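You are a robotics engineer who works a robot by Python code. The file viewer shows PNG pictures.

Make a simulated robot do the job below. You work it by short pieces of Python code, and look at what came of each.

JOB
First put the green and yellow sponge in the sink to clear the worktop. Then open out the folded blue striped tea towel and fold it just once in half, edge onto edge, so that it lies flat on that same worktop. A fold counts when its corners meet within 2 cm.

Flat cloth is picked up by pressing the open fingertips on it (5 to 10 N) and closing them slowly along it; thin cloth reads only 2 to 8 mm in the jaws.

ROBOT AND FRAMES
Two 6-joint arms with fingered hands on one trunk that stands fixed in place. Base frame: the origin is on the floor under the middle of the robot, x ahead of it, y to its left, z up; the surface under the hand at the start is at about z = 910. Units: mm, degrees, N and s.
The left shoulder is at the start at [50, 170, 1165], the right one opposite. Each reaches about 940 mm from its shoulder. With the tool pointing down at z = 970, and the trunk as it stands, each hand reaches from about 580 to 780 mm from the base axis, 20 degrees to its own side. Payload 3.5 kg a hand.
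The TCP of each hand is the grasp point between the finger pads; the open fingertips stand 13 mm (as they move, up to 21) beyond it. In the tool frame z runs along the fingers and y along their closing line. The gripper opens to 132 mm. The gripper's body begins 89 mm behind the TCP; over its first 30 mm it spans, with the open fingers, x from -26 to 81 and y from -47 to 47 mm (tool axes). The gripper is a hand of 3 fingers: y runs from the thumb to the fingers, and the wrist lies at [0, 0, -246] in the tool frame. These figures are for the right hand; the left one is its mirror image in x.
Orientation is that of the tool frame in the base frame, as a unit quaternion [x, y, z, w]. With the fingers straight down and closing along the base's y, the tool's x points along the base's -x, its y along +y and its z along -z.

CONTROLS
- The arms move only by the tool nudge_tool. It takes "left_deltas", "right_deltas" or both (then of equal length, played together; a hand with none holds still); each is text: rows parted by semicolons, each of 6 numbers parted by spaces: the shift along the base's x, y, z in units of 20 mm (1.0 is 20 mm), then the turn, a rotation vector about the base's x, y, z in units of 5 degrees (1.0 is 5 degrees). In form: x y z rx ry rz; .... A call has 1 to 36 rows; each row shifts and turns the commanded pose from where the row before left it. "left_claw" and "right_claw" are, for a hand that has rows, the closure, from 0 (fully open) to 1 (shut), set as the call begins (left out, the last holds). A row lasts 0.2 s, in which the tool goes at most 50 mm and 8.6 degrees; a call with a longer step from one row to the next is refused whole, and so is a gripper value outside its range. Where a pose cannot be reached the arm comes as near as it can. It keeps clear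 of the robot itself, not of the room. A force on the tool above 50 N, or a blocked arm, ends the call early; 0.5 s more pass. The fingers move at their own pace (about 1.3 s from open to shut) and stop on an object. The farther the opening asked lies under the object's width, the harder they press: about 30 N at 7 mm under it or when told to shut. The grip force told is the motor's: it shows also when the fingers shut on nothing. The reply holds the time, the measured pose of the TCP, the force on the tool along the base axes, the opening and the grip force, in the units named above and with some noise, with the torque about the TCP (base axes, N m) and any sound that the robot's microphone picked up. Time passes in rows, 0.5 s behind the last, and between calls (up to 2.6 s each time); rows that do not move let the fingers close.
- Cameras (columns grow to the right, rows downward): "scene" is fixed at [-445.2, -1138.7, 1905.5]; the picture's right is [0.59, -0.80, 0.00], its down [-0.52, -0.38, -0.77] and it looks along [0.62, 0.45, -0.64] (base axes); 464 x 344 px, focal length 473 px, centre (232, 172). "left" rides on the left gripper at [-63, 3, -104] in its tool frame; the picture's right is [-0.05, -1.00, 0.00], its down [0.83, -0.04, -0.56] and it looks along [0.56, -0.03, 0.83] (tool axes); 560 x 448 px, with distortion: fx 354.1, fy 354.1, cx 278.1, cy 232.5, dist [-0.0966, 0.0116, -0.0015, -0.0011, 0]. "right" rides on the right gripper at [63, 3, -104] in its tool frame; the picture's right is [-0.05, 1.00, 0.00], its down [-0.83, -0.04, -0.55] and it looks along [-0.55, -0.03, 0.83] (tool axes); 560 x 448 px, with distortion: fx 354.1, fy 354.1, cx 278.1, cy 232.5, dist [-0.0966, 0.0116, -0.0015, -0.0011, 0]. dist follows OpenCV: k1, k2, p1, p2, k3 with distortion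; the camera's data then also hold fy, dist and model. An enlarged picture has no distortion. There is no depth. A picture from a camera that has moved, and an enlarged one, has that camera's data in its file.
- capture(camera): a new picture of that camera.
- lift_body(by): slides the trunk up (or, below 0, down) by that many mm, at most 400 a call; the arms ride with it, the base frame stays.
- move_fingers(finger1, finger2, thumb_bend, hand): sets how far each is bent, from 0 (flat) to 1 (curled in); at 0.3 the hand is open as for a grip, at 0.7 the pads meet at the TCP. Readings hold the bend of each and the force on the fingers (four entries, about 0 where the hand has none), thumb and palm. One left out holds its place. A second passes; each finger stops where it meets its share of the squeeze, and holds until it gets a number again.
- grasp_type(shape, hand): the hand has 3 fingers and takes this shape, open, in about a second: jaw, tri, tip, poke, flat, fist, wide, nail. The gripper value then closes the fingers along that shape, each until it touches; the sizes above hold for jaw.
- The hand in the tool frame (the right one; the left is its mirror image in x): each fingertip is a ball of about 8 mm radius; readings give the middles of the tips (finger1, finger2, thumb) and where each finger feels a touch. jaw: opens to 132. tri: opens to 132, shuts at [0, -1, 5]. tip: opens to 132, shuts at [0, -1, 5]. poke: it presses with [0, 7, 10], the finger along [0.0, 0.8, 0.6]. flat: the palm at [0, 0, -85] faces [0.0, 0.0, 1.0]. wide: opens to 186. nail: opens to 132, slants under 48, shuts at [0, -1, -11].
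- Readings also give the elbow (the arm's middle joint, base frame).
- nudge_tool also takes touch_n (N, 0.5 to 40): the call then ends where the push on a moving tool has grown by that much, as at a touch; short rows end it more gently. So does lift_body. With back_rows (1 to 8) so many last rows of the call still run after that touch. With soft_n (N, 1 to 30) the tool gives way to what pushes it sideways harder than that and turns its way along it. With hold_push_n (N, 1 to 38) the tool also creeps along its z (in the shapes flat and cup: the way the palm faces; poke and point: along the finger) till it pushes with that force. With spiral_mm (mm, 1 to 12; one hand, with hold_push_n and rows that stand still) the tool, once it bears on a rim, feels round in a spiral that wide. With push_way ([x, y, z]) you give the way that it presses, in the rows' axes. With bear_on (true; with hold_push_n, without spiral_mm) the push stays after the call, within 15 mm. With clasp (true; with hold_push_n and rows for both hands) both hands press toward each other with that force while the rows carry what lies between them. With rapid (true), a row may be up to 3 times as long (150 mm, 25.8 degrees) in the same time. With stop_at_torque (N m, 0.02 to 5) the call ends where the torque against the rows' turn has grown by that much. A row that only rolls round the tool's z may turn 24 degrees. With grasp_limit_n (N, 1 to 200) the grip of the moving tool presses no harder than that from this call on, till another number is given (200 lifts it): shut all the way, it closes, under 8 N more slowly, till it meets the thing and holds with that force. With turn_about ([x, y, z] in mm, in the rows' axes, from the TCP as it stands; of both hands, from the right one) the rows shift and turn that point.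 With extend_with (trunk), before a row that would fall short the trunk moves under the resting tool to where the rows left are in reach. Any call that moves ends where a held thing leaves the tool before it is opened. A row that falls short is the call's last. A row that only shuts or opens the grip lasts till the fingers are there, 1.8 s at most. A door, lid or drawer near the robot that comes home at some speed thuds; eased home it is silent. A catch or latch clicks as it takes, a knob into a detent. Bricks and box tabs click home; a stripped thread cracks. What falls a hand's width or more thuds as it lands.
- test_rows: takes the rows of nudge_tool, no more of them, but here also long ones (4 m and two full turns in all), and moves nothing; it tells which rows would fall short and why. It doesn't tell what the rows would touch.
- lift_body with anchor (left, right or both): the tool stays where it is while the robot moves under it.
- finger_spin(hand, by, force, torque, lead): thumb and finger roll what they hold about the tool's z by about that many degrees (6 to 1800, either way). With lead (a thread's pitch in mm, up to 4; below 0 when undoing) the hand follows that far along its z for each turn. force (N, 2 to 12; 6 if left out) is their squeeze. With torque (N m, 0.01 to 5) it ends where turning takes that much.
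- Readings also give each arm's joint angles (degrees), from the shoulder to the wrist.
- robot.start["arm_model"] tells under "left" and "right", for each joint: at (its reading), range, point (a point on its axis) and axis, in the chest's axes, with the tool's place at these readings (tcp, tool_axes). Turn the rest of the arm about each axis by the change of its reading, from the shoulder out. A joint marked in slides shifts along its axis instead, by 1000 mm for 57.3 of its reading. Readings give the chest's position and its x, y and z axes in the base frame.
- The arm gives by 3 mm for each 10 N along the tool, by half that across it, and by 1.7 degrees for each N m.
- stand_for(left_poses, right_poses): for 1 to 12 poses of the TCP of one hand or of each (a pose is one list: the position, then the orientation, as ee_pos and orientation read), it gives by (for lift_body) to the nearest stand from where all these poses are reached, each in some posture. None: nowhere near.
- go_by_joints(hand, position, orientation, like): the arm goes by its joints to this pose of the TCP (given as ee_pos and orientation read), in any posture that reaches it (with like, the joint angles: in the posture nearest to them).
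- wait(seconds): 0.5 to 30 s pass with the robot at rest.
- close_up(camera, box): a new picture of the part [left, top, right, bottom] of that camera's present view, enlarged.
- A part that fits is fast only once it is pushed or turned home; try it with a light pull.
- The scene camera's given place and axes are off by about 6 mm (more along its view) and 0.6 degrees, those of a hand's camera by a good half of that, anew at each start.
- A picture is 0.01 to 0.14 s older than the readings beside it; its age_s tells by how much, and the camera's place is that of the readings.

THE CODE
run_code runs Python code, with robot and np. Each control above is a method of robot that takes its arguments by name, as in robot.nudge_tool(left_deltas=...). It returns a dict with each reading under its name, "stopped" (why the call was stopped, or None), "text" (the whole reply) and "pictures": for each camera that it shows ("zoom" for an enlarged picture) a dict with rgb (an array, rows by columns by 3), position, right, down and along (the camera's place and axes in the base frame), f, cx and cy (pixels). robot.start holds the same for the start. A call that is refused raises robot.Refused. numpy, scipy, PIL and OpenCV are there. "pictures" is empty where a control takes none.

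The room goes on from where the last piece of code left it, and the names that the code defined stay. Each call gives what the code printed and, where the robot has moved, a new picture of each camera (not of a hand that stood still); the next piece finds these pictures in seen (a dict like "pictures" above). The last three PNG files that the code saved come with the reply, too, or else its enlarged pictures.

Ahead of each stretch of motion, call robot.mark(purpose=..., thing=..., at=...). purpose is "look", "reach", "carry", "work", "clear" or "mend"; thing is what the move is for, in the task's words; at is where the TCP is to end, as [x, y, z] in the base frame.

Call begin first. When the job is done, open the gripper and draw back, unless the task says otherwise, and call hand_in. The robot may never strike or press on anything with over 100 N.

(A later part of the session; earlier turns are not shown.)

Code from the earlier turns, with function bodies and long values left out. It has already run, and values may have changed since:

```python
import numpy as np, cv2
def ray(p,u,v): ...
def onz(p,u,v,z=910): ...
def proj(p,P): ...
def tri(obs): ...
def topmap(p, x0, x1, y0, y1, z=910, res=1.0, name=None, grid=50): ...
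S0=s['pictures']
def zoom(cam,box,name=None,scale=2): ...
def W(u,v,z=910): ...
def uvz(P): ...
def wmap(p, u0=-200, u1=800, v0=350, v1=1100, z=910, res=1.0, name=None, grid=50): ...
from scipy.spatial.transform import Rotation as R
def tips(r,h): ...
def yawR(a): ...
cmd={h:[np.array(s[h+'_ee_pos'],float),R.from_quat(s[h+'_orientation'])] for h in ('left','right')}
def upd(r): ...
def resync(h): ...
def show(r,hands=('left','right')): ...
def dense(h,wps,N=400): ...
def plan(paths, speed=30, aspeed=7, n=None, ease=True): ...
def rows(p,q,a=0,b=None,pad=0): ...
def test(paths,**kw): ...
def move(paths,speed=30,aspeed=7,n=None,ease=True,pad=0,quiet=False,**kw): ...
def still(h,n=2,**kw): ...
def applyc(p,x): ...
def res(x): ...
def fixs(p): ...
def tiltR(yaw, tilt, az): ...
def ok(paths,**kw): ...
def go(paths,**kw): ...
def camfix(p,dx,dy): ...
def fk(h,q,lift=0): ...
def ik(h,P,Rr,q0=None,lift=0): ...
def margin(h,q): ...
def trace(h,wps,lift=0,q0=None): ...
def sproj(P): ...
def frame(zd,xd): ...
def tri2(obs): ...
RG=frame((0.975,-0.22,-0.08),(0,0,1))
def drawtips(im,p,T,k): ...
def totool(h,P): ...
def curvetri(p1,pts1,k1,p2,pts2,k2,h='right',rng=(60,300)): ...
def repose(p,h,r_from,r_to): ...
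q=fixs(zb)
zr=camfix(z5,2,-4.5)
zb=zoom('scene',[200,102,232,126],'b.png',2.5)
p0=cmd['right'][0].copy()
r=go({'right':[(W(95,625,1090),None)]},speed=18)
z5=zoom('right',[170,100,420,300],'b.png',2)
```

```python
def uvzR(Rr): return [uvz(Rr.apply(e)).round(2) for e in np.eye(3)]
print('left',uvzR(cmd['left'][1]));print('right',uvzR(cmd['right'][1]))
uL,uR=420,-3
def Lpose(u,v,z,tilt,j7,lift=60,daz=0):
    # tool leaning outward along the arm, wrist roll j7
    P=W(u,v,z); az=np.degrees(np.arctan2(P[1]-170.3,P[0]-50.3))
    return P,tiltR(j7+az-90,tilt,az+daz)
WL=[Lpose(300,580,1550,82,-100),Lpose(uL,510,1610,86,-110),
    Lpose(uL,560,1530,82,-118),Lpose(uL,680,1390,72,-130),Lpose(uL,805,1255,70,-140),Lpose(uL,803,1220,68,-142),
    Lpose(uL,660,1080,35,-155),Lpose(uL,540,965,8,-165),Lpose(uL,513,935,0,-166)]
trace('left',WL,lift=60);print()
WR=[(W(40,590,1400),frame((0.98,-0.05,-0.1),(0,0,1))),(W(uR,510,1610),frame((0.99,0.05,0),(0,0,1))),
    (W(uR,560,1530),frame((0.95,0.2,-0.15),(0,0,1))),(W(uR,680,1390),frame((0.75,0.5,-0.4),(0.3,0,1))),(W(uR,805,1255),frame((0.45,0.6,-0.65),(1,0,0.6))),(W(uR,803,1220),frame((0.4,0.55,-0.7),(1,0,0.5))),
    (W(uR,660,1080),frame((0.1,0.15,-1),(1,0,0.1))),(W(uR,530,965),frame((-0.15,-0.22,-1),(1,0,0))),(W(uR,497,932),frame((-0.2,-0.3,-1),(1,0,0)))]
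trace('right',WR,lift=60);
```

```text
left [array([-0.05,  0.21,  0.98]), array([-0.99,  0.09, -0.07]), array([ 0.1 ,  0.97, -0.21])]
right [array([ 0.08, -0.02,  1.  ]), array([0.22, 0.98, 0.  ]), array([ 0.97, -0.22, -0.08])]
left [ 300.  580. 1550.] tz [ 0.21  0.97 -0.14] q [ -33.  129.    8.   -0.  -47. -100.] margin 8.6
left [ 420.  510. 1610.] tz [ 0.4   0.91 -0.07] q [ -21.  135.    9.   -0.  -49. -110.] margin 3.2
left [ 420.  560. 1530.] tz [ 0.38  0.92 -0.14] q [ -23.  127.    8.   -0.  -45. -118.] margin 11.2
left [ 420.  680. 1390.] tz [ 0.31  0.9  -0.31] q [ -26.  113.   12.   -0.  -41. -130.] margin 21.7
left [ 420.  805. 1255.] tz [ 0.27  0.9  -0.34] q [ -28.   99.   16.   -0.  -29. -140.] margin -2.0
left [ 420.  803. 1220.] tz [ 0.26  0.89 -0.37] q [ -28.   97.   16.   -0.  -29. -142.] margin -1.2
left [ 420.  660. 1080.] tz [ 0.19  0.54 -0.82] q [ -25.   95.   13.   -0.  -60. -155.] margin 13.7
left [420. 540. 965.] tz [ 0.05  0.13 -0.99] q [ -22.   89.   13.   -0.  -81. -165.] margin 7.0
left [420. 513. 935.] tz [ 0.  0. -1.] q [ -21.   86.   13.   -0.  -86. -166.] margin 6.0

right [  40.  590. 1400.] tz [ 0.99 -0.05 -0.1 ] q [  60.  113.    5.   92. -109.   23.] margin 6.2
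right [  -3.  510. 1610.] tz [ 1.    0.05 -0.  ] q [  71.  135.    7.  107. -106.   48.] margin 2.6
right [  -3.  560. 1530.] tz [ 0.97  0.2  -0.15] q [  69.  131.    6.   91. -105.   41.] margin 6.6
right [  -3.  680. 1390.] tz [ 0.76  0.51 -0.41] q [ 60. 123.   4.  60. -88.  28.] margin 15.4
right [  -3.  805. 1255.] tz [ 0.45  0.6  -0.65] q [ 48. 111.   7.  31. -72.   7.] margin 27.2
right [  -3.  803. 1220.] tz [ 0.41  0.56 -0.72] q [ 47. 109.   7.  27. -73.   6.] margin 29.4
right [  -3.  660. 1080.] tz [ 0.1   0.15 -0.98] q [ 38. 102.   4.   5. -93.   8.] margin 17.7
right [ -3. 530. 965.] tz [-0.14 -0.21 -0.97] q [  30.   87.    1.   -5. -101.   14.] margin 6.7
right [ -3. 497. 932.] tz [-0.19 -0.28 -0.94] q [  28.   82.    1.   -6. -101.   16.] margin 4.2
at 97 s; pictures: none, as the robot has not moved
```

```python
robot.mark(purpose='work',thing='blue striped tea towel (open it out)',at=W(8,515,1605).tolist())
r=robot.lift_body(by=60); upd(r); show(r); print(r['chest position'], r['trunk travel left (down, up)'])
resync('left');resync('right')
wl=[Lpose(300,595,1545,80,-99),Lpose(385,555,1580,84,-105),Lpose(uL,515,1605,85,-110)]
wr=[(W(55,605,1330),frame((0.98,-0.05,-0.1),(0,0,1))),(W(22,560,1500),frame((0.99,0.0,-0.05),(0,0,1))),(W(8,515,1605),frame((0.99,0.04,0),(0,0,1)))]
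trace('left',wl,60);trace('right',wr,60)
pl=plan({'left':wl,'right':wr},speed=28); print(np.linalg.norm(pl['left'][0]-pl['right'][0],axis=1).round())
r=go({'left':wl,'right':wr},speed=28)
print(r['left_fingertips'])
z1=zoom('scene',[60,0,330,200],'c.png',2.5)
```

```text
t 99.0 stopped None
  left uvz [ 229.7  616.8 1518.2] F [-0.6, -0.6, -0.3] w 36.9 gf 0.0 J [-38.7, 126.7, 0.0, 9.0, 1.0, -48.5, -94.6] ff [0.0, 0.0, 0.0, 0.0, 0.0, 0.1]
  right uvz [  93.4  626.3 1149.4] F [0.1, -0.4, 0.6] w 0.0 gf 24.8 J [51.6, 84.2, 0.0, 6.1, 83.0, -108.1, -7.7] ff [0.0, 0.1, 0.0, 0.0, 0.1, 0.0]
[1.3, -0.4, 1224.1] [-710.0, 0.0]
left [ 300.  595. 1545.] tz [ 0.2   0.96 -0.17] q [-33. 129.   9.  -0. -49. -99.] margin 9.3
left [ 385.  555. 1580.] tz [ 0.34  0.94 -0.1 ] q [ -25.  131.    9.   -0.  -47. -105.] margin 6.8
left [ 420.  515. 1605.] tz [ 0.4   0.91 -0.09] q [ -21.  134.    9.   -0.  -49. -110.] margin 3.6
right [  55.  605. 1330.] tz [ 0.99 -0.05 -0.1 ] q [  58.  105.    4.   88. -107.   14.] margin 8.3
right [  22.  560. 1500.] tz [ 1.   -0.   -0.05] q [  64.  124.    5.   98. -107.   35.] margin 7.6
right [   8.  515. 1605.] tz [1.   0.04 0.  ] q [  69.  135.    7.  105. -105.   47.] margin 3.2
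[393. 385. 370. 357. 347. 338. 331. 327. 326. 328. 333. 340. 350. 360.
 370. 379. 389. 398. 407. 412.]
t 104.0 stopped None
  left uvz [ 417.7  513.6 1608.3] F [-5.1, -3.6, 0.4] w 40.0 gf 0.2 J [-21.4, 134.8, 0.0, 8.8, -0.1, -49.8, -109.5] ff [0.0, 0.0, 0.1, 0.1, 0.0, 0.0]
  right uvz [  11.3  513.2 1606.1] F [4.7, 3.2, -0.8] w 0.0 gf 25.0 J [68.5, 135.5, 0.0, 6.8, 105.3, -104.7, 47.0] ff [0.0, 0.0, 0.1, 0.0, 0.1, 0.1]
[[-11.8, 46.7, 4.6], [12.2, -0.6, -3.6], [-0.1, -6.7, 2.9]]
at 105 s; pictures: scene, right, left, c.png
```

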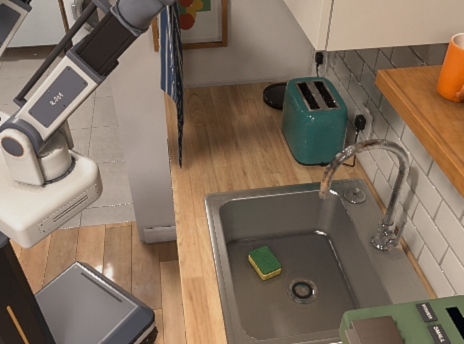

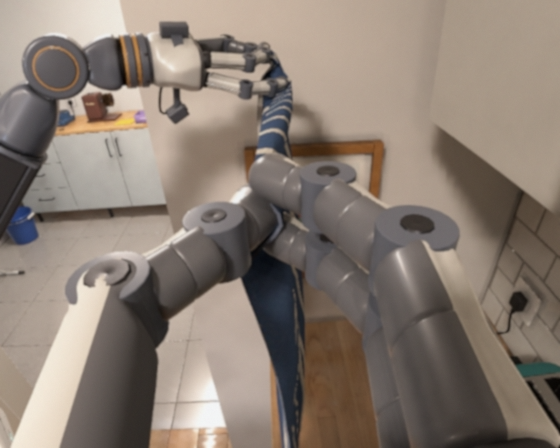

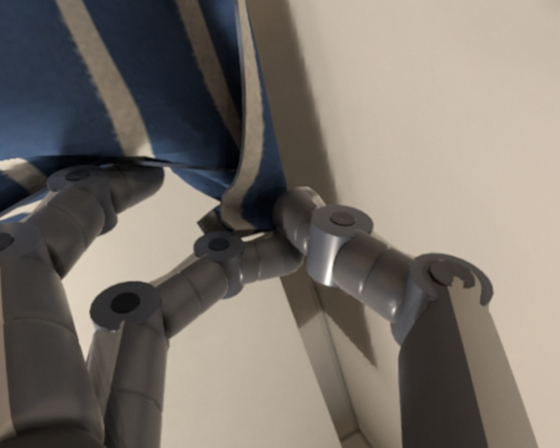

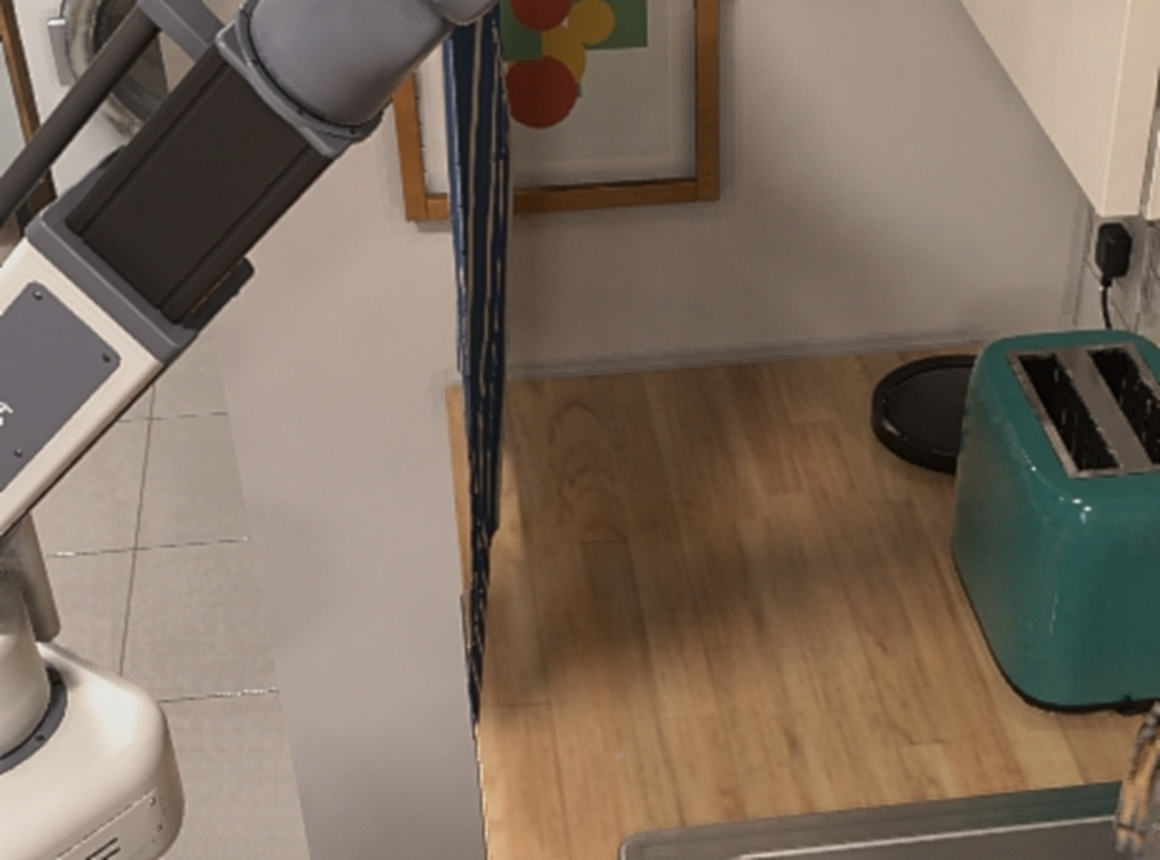

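```python
za=zoom('left',[0,60,360,348],'a.png',2)
zb=zoom('right',[190,20,350,148],'b.png',2)
zc3=zoom('right',[180,230,400,448],'c.png',2)
```

```text
at 108 s; pictures: a.png, b.png, c.png
```

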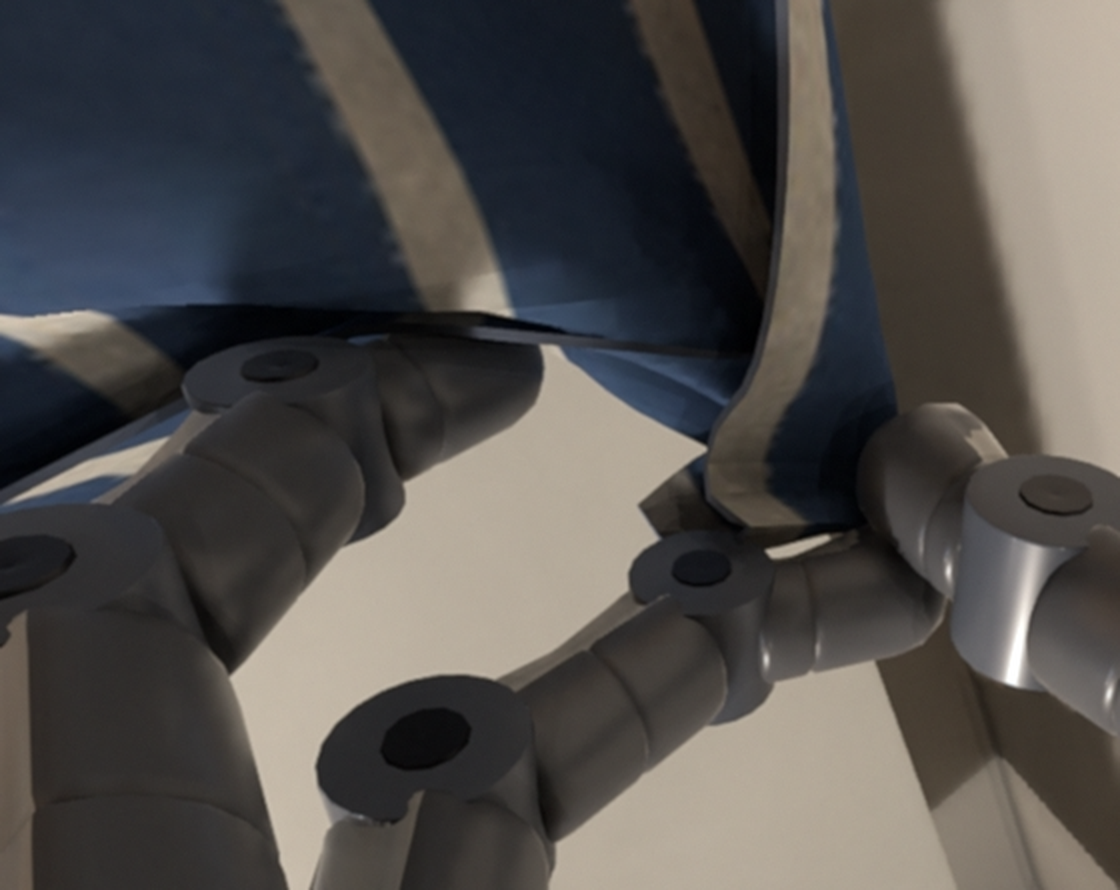

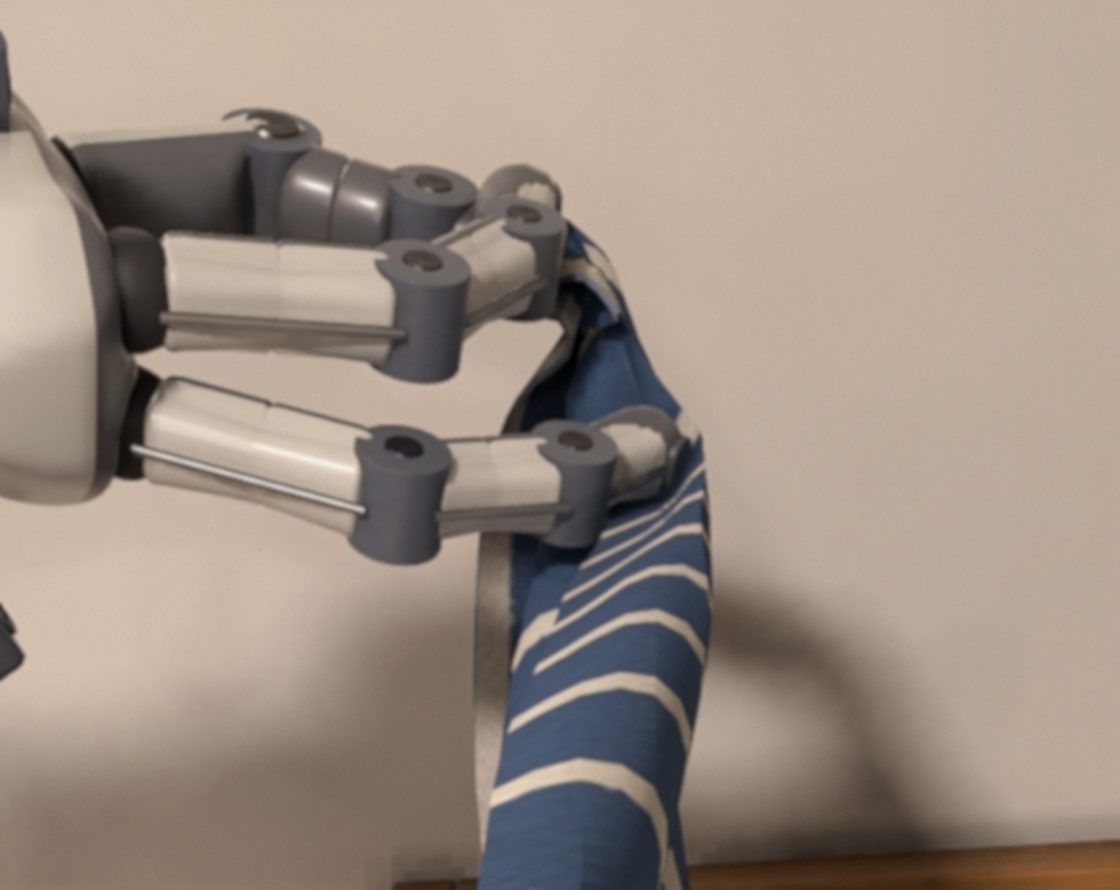

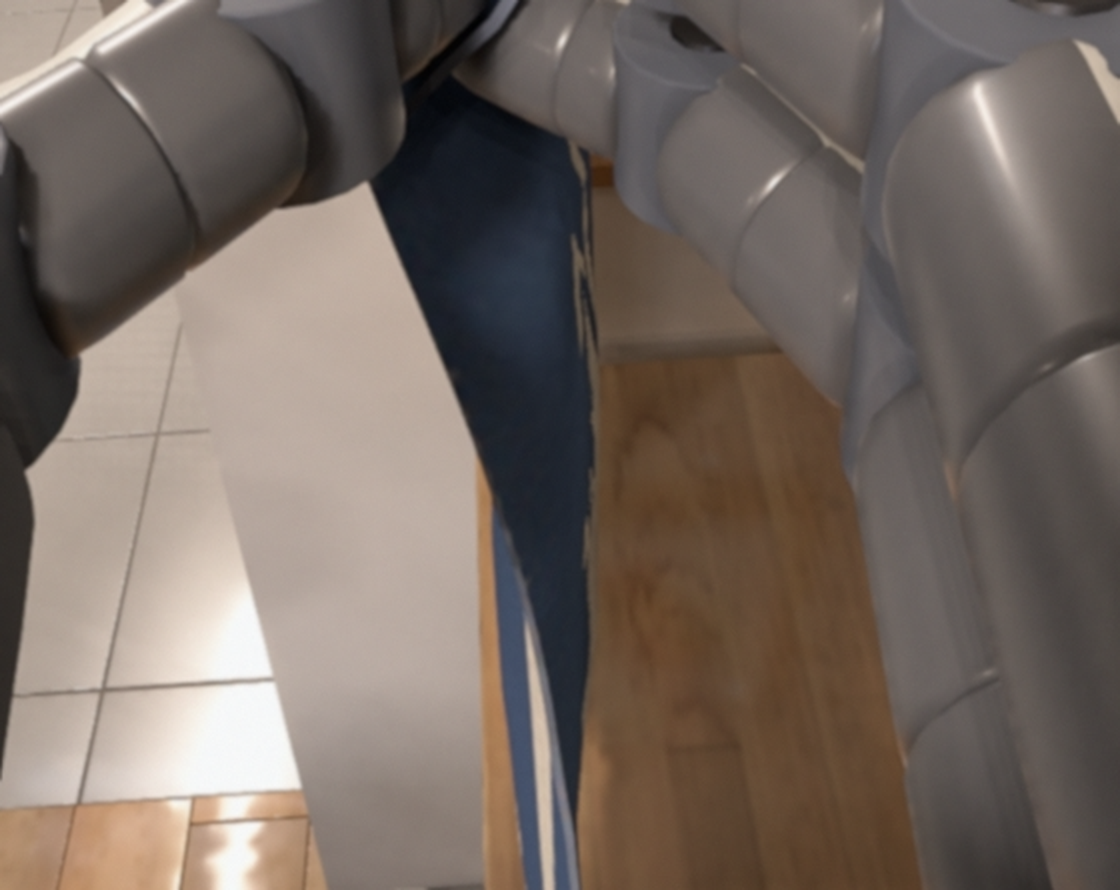

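```python
z1=zoom('scene',[140,90,240,185],'a.png',2.5)
z2=zoom('left',[0,0,560,448],'b.png',1.5)
z3=zoom('right',[230,340,350,448],'c.png',1.5)
print(z1['f'],z1['cx'],z1['cy'],z1['rgb'].shape)
```

```text
1711.2 384.1 296.9 (344, 464, 3)
at 108 s; pictures: a.png, b.png, c.png
```

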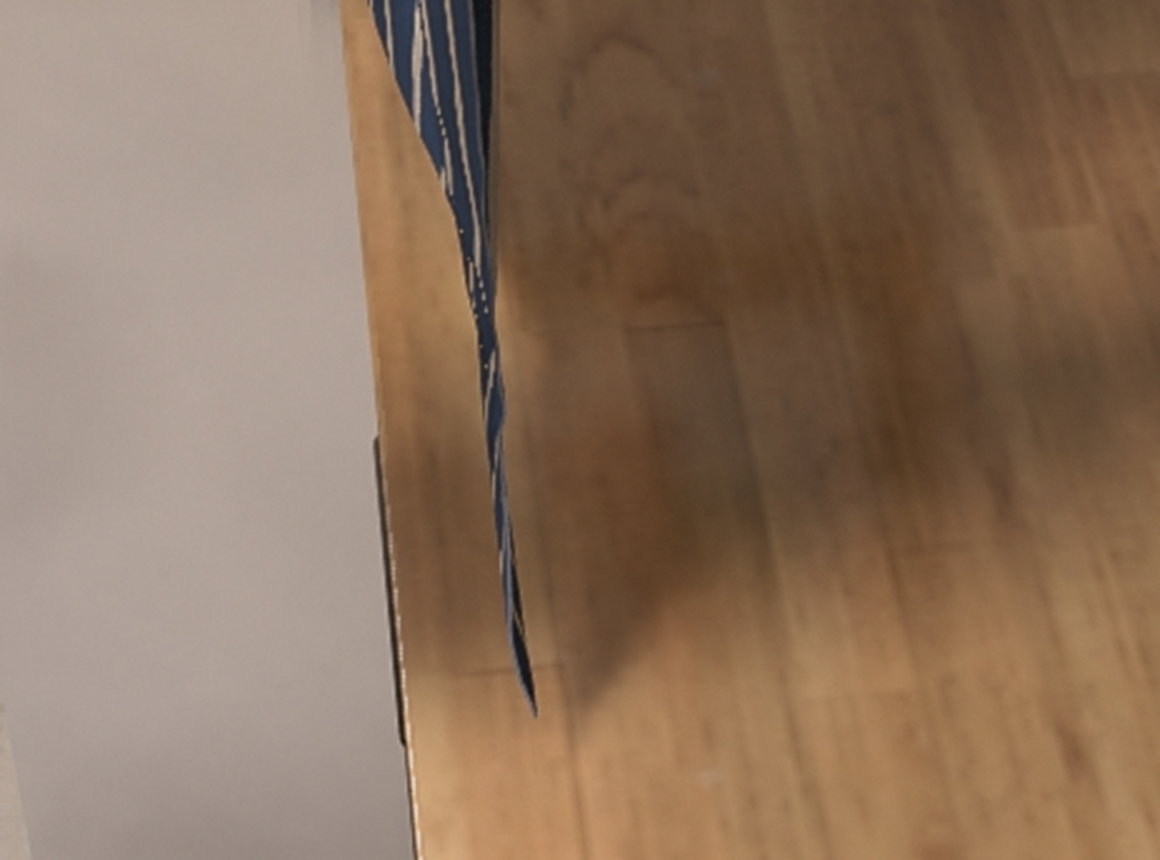

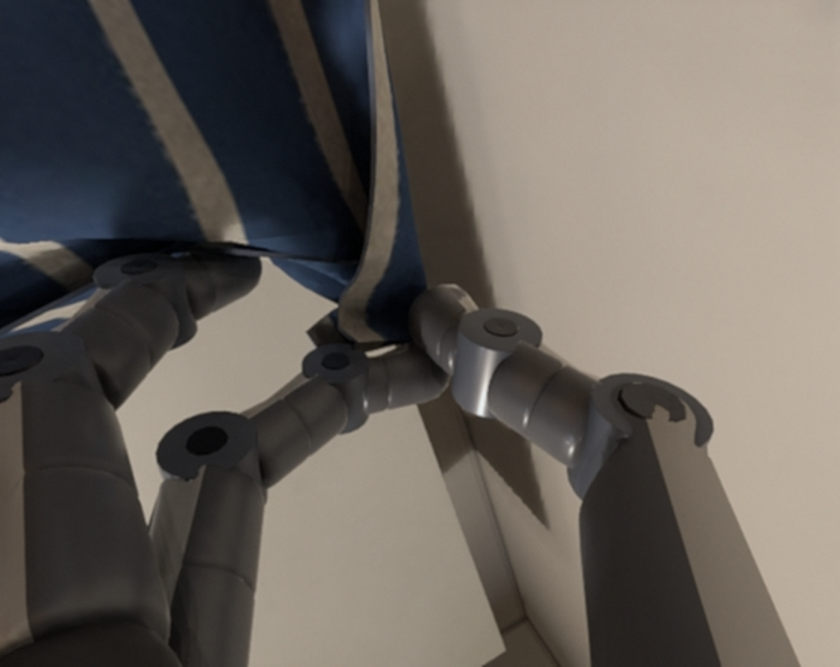

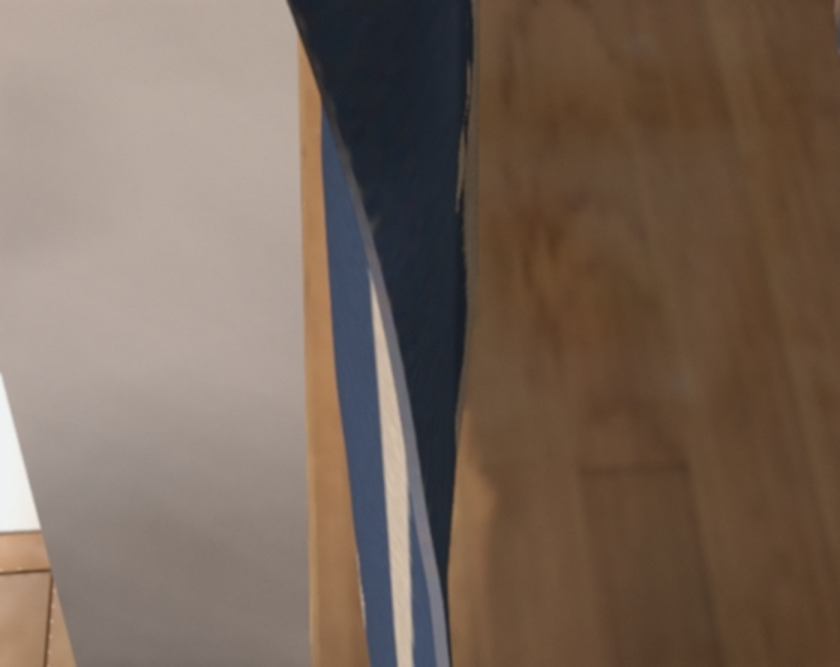

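```python
q=fixs(z1); o,d=ray(q,537/2.5,717/2.5); o=uvz(o); d=uvz(d)
print([(o+d*(u-o[0])/d[0]).round(0) for u in (-35,-25,-15,-5,5)])
print('front edge',[uvz(onz(q,a/2.5,b/2.5,913)).round(0) for a,b in [(345,50),(380,420),(415,830)]])
import time
def sim2d(path,L=670.,Lb=12.,n=84,mu=0.35,muc=0.7,z0=0):
    # path: list of (t,v,h); explicit dynamics, mm units
    ds=L/n; g=9810.; B=g*Lb**3; ks=6e6/ds; dt=2.5e-4*0.9
    T=np.array(path,float); X=np.stack([np.full(n+1,T[0,1]),T[0,2]-ds*np.arange(n+1)],1); Vv=np.zeros_like(X)
    m=ds; ks=m/dt**2*0.3; snaps=[]; t=0; nxt=1
    while t<T[-1,0]:
        e=np.diff(X,axis=0); l=np.linalg.norm(e,axis=1); tt=e/l[:,None]
        rel=np.sum(np.diff(Vv,axis=0)*tt,1)
        f=(ks*(l-ds)+0.1*m/dt*rel)[:,None]*tt
        F=np.zeros_like(X); F[:-1]+=f; F[1:]-=f
        th=np.arctan2(tt[:-1,0]*tt[1:,1]-tt[:-1,1]*tt[1:,0],np.sum(tt[:-1]*tt[1:],1)); M=B*th/ds
        nn=np.stack([-tt[:,1],tt[:,0]],1)/l[:,None]
        a=-M[:,None]*nn[:-1]; b=-M[:,None]*nn[1:]
        F[:-2]+=a; F[2:]+=b; F[1:-1]-=a+b
        F[:,1]-=m*g; Vv+=dt*(F/m-4*Vv)
        pen=(X[:,1]+Vv[:,1]*dt<0)
        dv=np.where(pen,-X[:,1]/dt-Vv[:,1],0); Vv[:,1]+=dv
        mm=np.where(tt[np.minimum(np.arange(n+1),n-1),0]>0,muc,mu)
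        Vv[:,0]-=np.sign(Vv[:,0])*np.minimum(np.abs(Vv[:,0]),mm*dv)
        t+=dt; X+=dt*Vv; X[0]=[np.interp(t,T[:,0],T[:,1]),np.interp(t,T[:,0],T[:,2])]; Vv[0]=0
        if nxt<len(T) and t>=T[nxt,0]: snaps.append(X.copy()); nxt+=1
    return snaps
t0=time.time()
for vt,dz in ((805,30),(790,30)):
    ht=670-(vt-490)-0
    path=[(0,490,690),(0.3,490,672),(2.6,vt,ht),(2.9,vt,ht-dz),(4.2,660,160),(5.2,540,50),(5.7,513,12),(6,513,12)]
    sn=sim2d(path)
    for p_,X in zip(path[1:],sn): print(p_,'edge',X[-1].round(0),'fold',X[:,0].max().round(0))
    print(time.time()-t0)
```

```text
[array([-35., 521., 999.]), array([-25., 521., 990.]), array([-15., 522., 982.]), array([ -5., 522., 974.]), array([  5., 522., 965.])]
front edge [array([533., 478., 913.]), array([256., 478., 913.]), array([ 13., 477., 913.])]
(0.3, 490, 672) edge [490.   0.] fold 490.0
(2.6, 805, 355) edge [486.   0.] fold 805.0
(2.9, 805, 325) edge [486.   0.] fold 805.0
(4.2, 660, 160) edge [486.   0.] fold 813.0
(5.2, 540, 50) edge [486.   0.] fold 813.0
(5.7, 513, 12) edge [486.   0.] fold 805.0
(6, 513, 12) edge [486.   0.] fold 804.0
4.323593854904175
(0.3, 490, 672) edge [490.   0.] fold 490.0
(2.6, 790, 370) edge [515.   0.] fold 790.0
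(2.9, 790, 340) edge [515.   0.] fold 790.0
(4.2, 660, 160) edge [515.   0.] fold 806.0
(5.2, 540, 50) edge [515.   0.] fold 806.0
(5.7, 513, 12) edge [515.   0.] fold 804.0
(6, 513, 12) edge [515.   0.] fold 804.0
8.894670963287354
at 108 s; pictures: none, as the robot has not moved
```

```python
q=fixs(S0['scene'])
def atu(q,px,u):
    o,d=ray(q,*px); o=uvz(o); d=uvz(d); return o+d*(u-o[0])/d[0]
for uRc in (-25,-10,5,20):
    a=atu(q,(170.8,167.9),uRc); b=atu(q,(175.7,122.8),uRc+475)
    print(a.round(0),b.round(0),'tilt',np.degrees(np.arctan2(b[2]-a[2],475)).round(1))
```

```text
[ -25.  480. 1001.] [450. 512. 835.] tilt -19.2
[-10. 479. 989.] [465. 512. 825.] tilt -19.0
[  5. 479. 976.] [480. 513. 815.] tilt -18.8
[ 20. 479. 964.] [495. 513. 805.] tilt -18.5
at 108 s; pictures: none, as the robot has not moved
```

```python
robot.mark(purpose='work',thing='blue striped tea towel (fold it in half)',at=W(14,800,1240).tolist())
wl=[Lpose(413,487,1556,84,-118)]
wr=[(W(12,487,1556),frame((0.99,0.0,-0.05),(0,0,1)))]
trace('left',wl,60);trace('right',wr,60)
r=go({'left':wl,'right':wr},speed=10,pad=3)
print([l for l in r['text'].split('\n') if 'mean' in l])
z1=zoom('scene',[130,70,250,195],'a.png',2.5)
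z2=zoom('right',[190,20,350,148],'b.png',1.5)
```

```text
left [ 413.  487. 1556.] tz [ 0.41  0.91 -0.1 ] q [ -21.  133.    6.   -0.  -49. -118.] margin 5.0
right [  12.  487. 1556.] tz [ 1.   -0.   -0.05] q [  69.  133.    5.  105. -109.   45.] margin 4.7
t 110.0 stopped None
  left uvz [ 411.9  485.9 1557.9] F [-2.4, -2.4, 0.0] w 39.2 gf 0.0 J [-20.9, 133.5, 0.0, 5.9, -0.5, -49.5, -117.8] ff [0.1, 0.0, 0.0, 0.0, 0.0, 0.0]
  right uvz [  15.   486.8 1556.7] F [1.8, 1.6, -1.4] w 0.0 gf 24.5 J [69.0, 133.8, 0.0, 4.5, 104.9, -109.1, 45.4] ff [0.1, 0.1, 0.1, 0.0, 0.0, 0.1]
['left_mean force: [-2.28, -2.12, -0.26]', 'right_mean force: [2.26, 2.36, -0.8]']
at 111 s; pictures: scene, right, left, a.png, b.png
```

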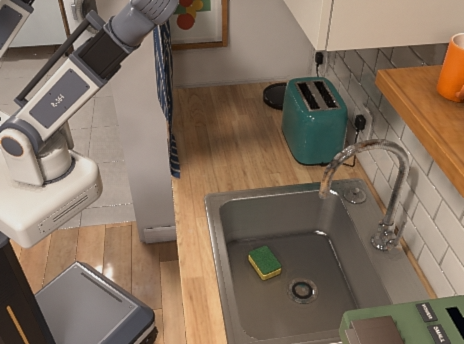

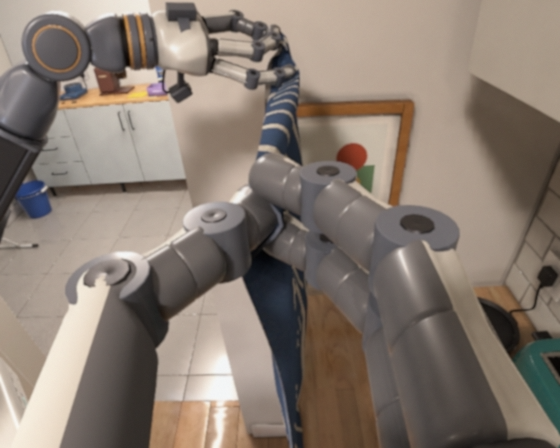

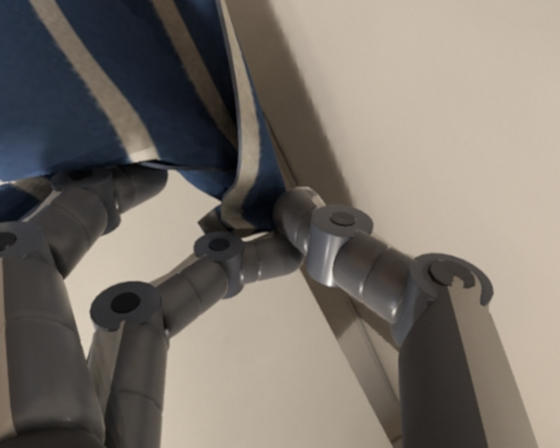

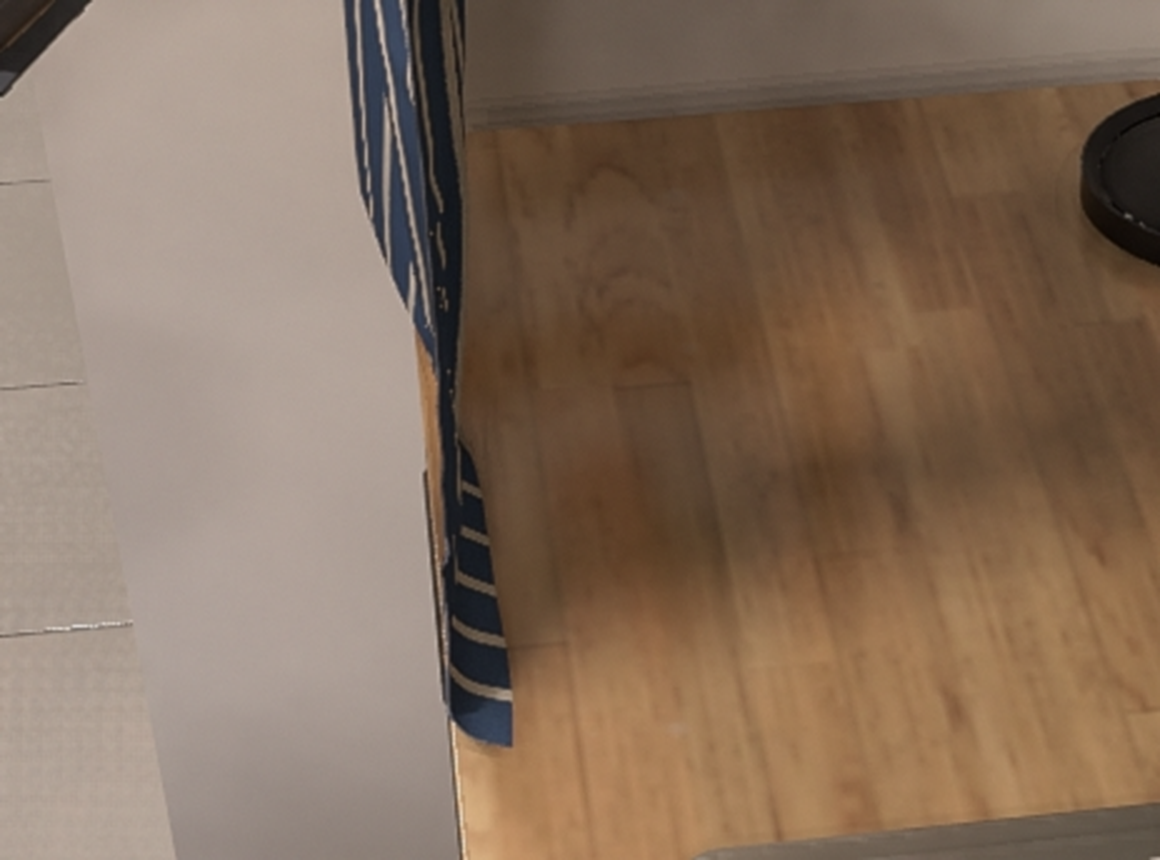

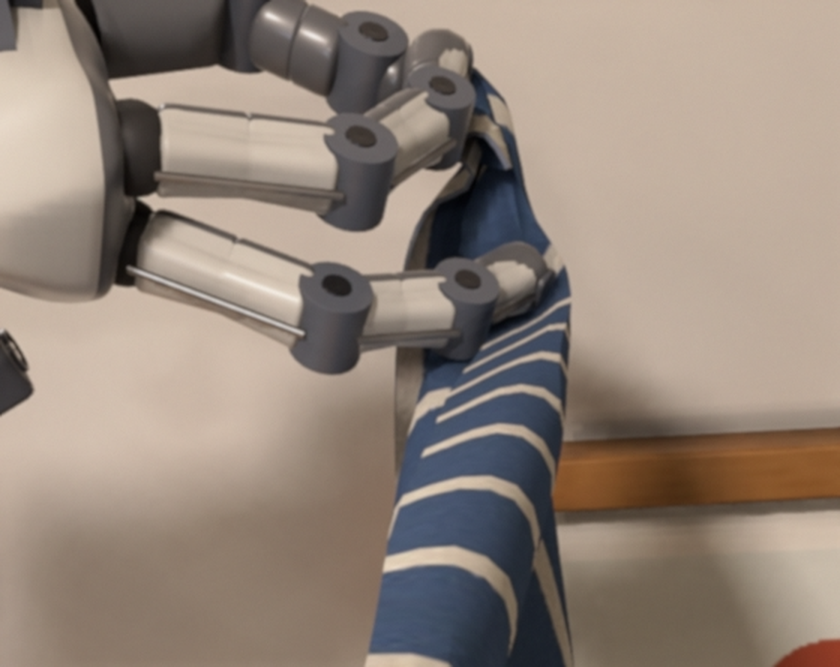

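```python
q=fixs(z1)
for nm,a in [('corner',(512,746)),('s1',(512,697)),('s2',(505,642)),('s3',(497,590)),('s4',(490,541)),('s5',(482,493)),('lift',(450,715))]: print(nm,uvz(onz(q,a[0]/2.5,a[1]/2.5,914)).round(0))
robot.mark(purpose='mend',thing='blue striped tea towel',at=W(18,487,1592).tolist())
def rotz(Rr,a): return R.from_euler('z',a,degrees=True)*Rr
P,Rl=Lpose(410,487,1580,84,-122)
wl=[(P,rotz(Rl,-24))]
wr=[(W(20,487,1592),frame((0.99,0.0,-0.03),(0,0,1)))]
trace('left',wl,60);trace('right',wr,60)
print(ok({'left':wl,'right':wr},speed=10,aspeed=5))
```

```text
corner [ 24. 504. 914.]
s1 [ 58. 507. 914.]
s2 [ 99. 506. 914.]
s3 [140. 505. 914.]
s4 [179. 505. 914.]
s5 [219. 503. 914.]
lift [ 50. 477. 914.]
left [ 410.  487. 1580.] tz [-0.    0.99 -0.1 ] q [  -7.  133.    8.   45.  -60. -154.] margin 5.4
right [  20.  487. 1592.] tz [ 1.    0.   -0.03] q [  68.  136.    6.  106. -107.   48.] margin 2.0
True
at 111 s; pictures: scene
```

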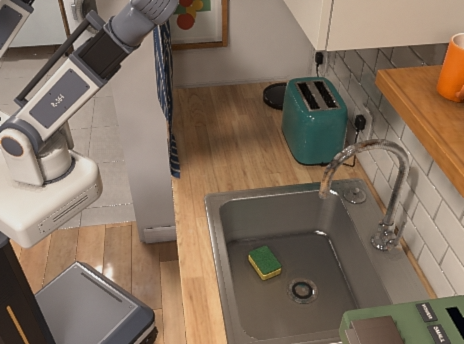

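```python
r=go({'left':wl,'right':wr},speed=10,aspeed=5,pad=3)
print([l for l in r['text'].split('\n') if 'mean' in l], r['left_fingertips'])
z1=zoom('scene',[130,70,250,195],'a.png',2.5)
z2=zoom('right',[190,20,350,148],'b.png',1.5)
za=zoom('left',[0,60,360,348],'c.png',1.5)
```

```text
t 113.5 stopped None
  left uvz [ 409.5  484.3 1580.5] F [-0.2, -0.8, 0.3] w 36.7 gf 0.0 J [-7.2, 133.0, 0.0, 8.1, 44.4, -59.3, -153.3] ff [0.1, 0.1, 0.0, 0.1, 0.0, 0.0]
  right uvz [  21.6  485.8 1593.3] F [-0.3, 1.0, -0.1] w 0.0 gf 25.5 J [68.0, 136.5, 0.0, 5.6, 105.9, -106.7, 48.2] ff [0.1, 0.0, 0.0, 0.1, 0.1, 0.1]
['left_mean force: [-0.37, -0.38, -0.56]', 'right_mean force: [0.41, 0.32, -0.23]'] [[-12.5, 43.6, 5.5], [12.2, -0.6, -3.6], [-0.1, -6.7, 2.9]]
at 115 s; pictures: scene, right, left, a.png, b.png, c.png
```

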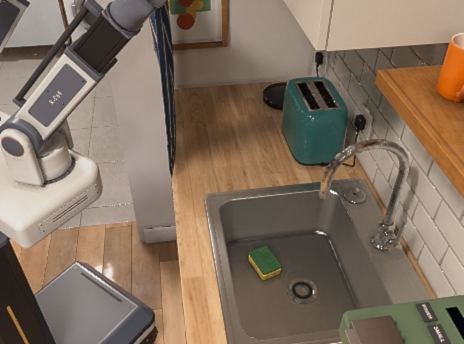

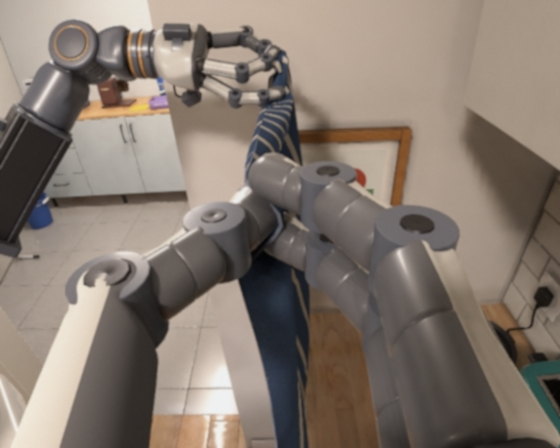

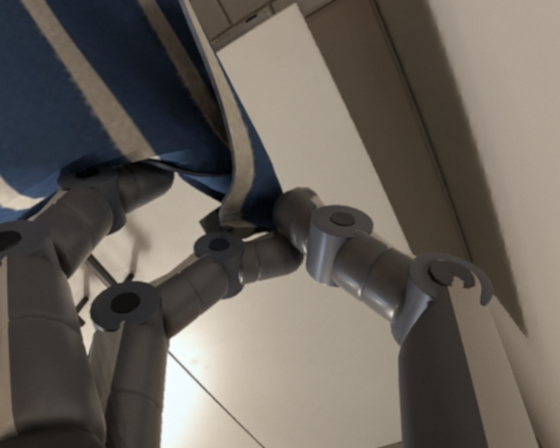

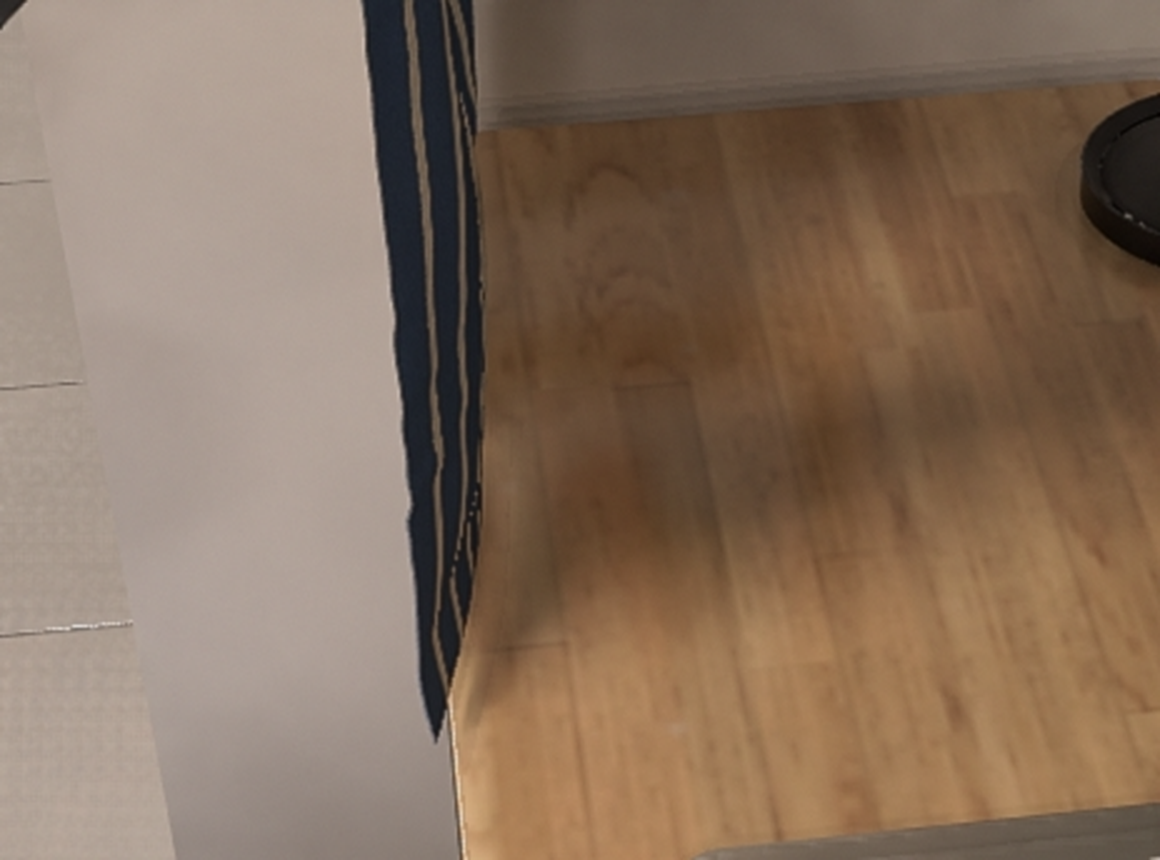

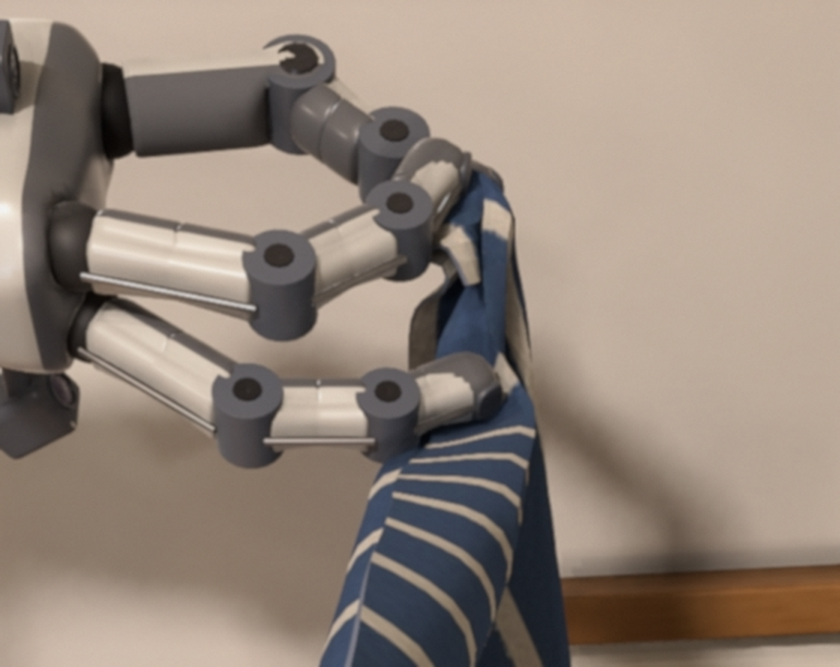

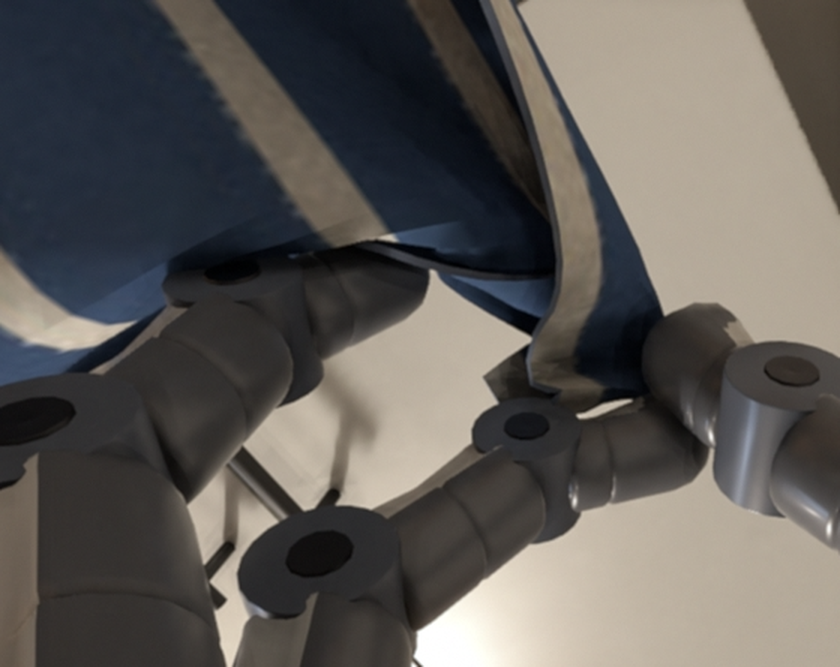

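```python
r=robot.move_fingers(finger1=0.62,hand='left'); upd(r); show(r); print(r['left_fingertips'],r['left_bend'])
z1=zoom('scene',[130,70,250,195],'a.png',2.5)
z2=zoom('right',[190,20,350,148],'b.png',1.5)
za=zoom('left',[0,60,360,348],'c.png',1.5)
```

```text
t 116.0 stopped None
  left uvz [ 409.5  484.3 1580.6] F [-1.1, -0.3, 0.4] w 16.7 gf 0.0 J [-7.2, 133.0, 0.0, 8.1, 44.4, -59.3, -153.3] ff [0.0, 0.1, 0.1, 0.1, 0.0, 0.0]
  right uvz [  21.7  485.9 1593.3] F [-0.1, 1.2, -0.7] w 0.0 gf 25.6 J [68.0, 136.5, 0.0, 5.6, 105.9, -106.7, 48.2] ff [0.0, 0.0, 0.1, 0.1, 0.0, 0.0]
[[-12.1, 23.6, 5.9], [12.2, -0.6, -3.6], [-0.1, -6.7, 2.9]] [0.61, 0.76, 0.71]
at 117 s; pictures: scene, left, a.png, b.png, c.png
```

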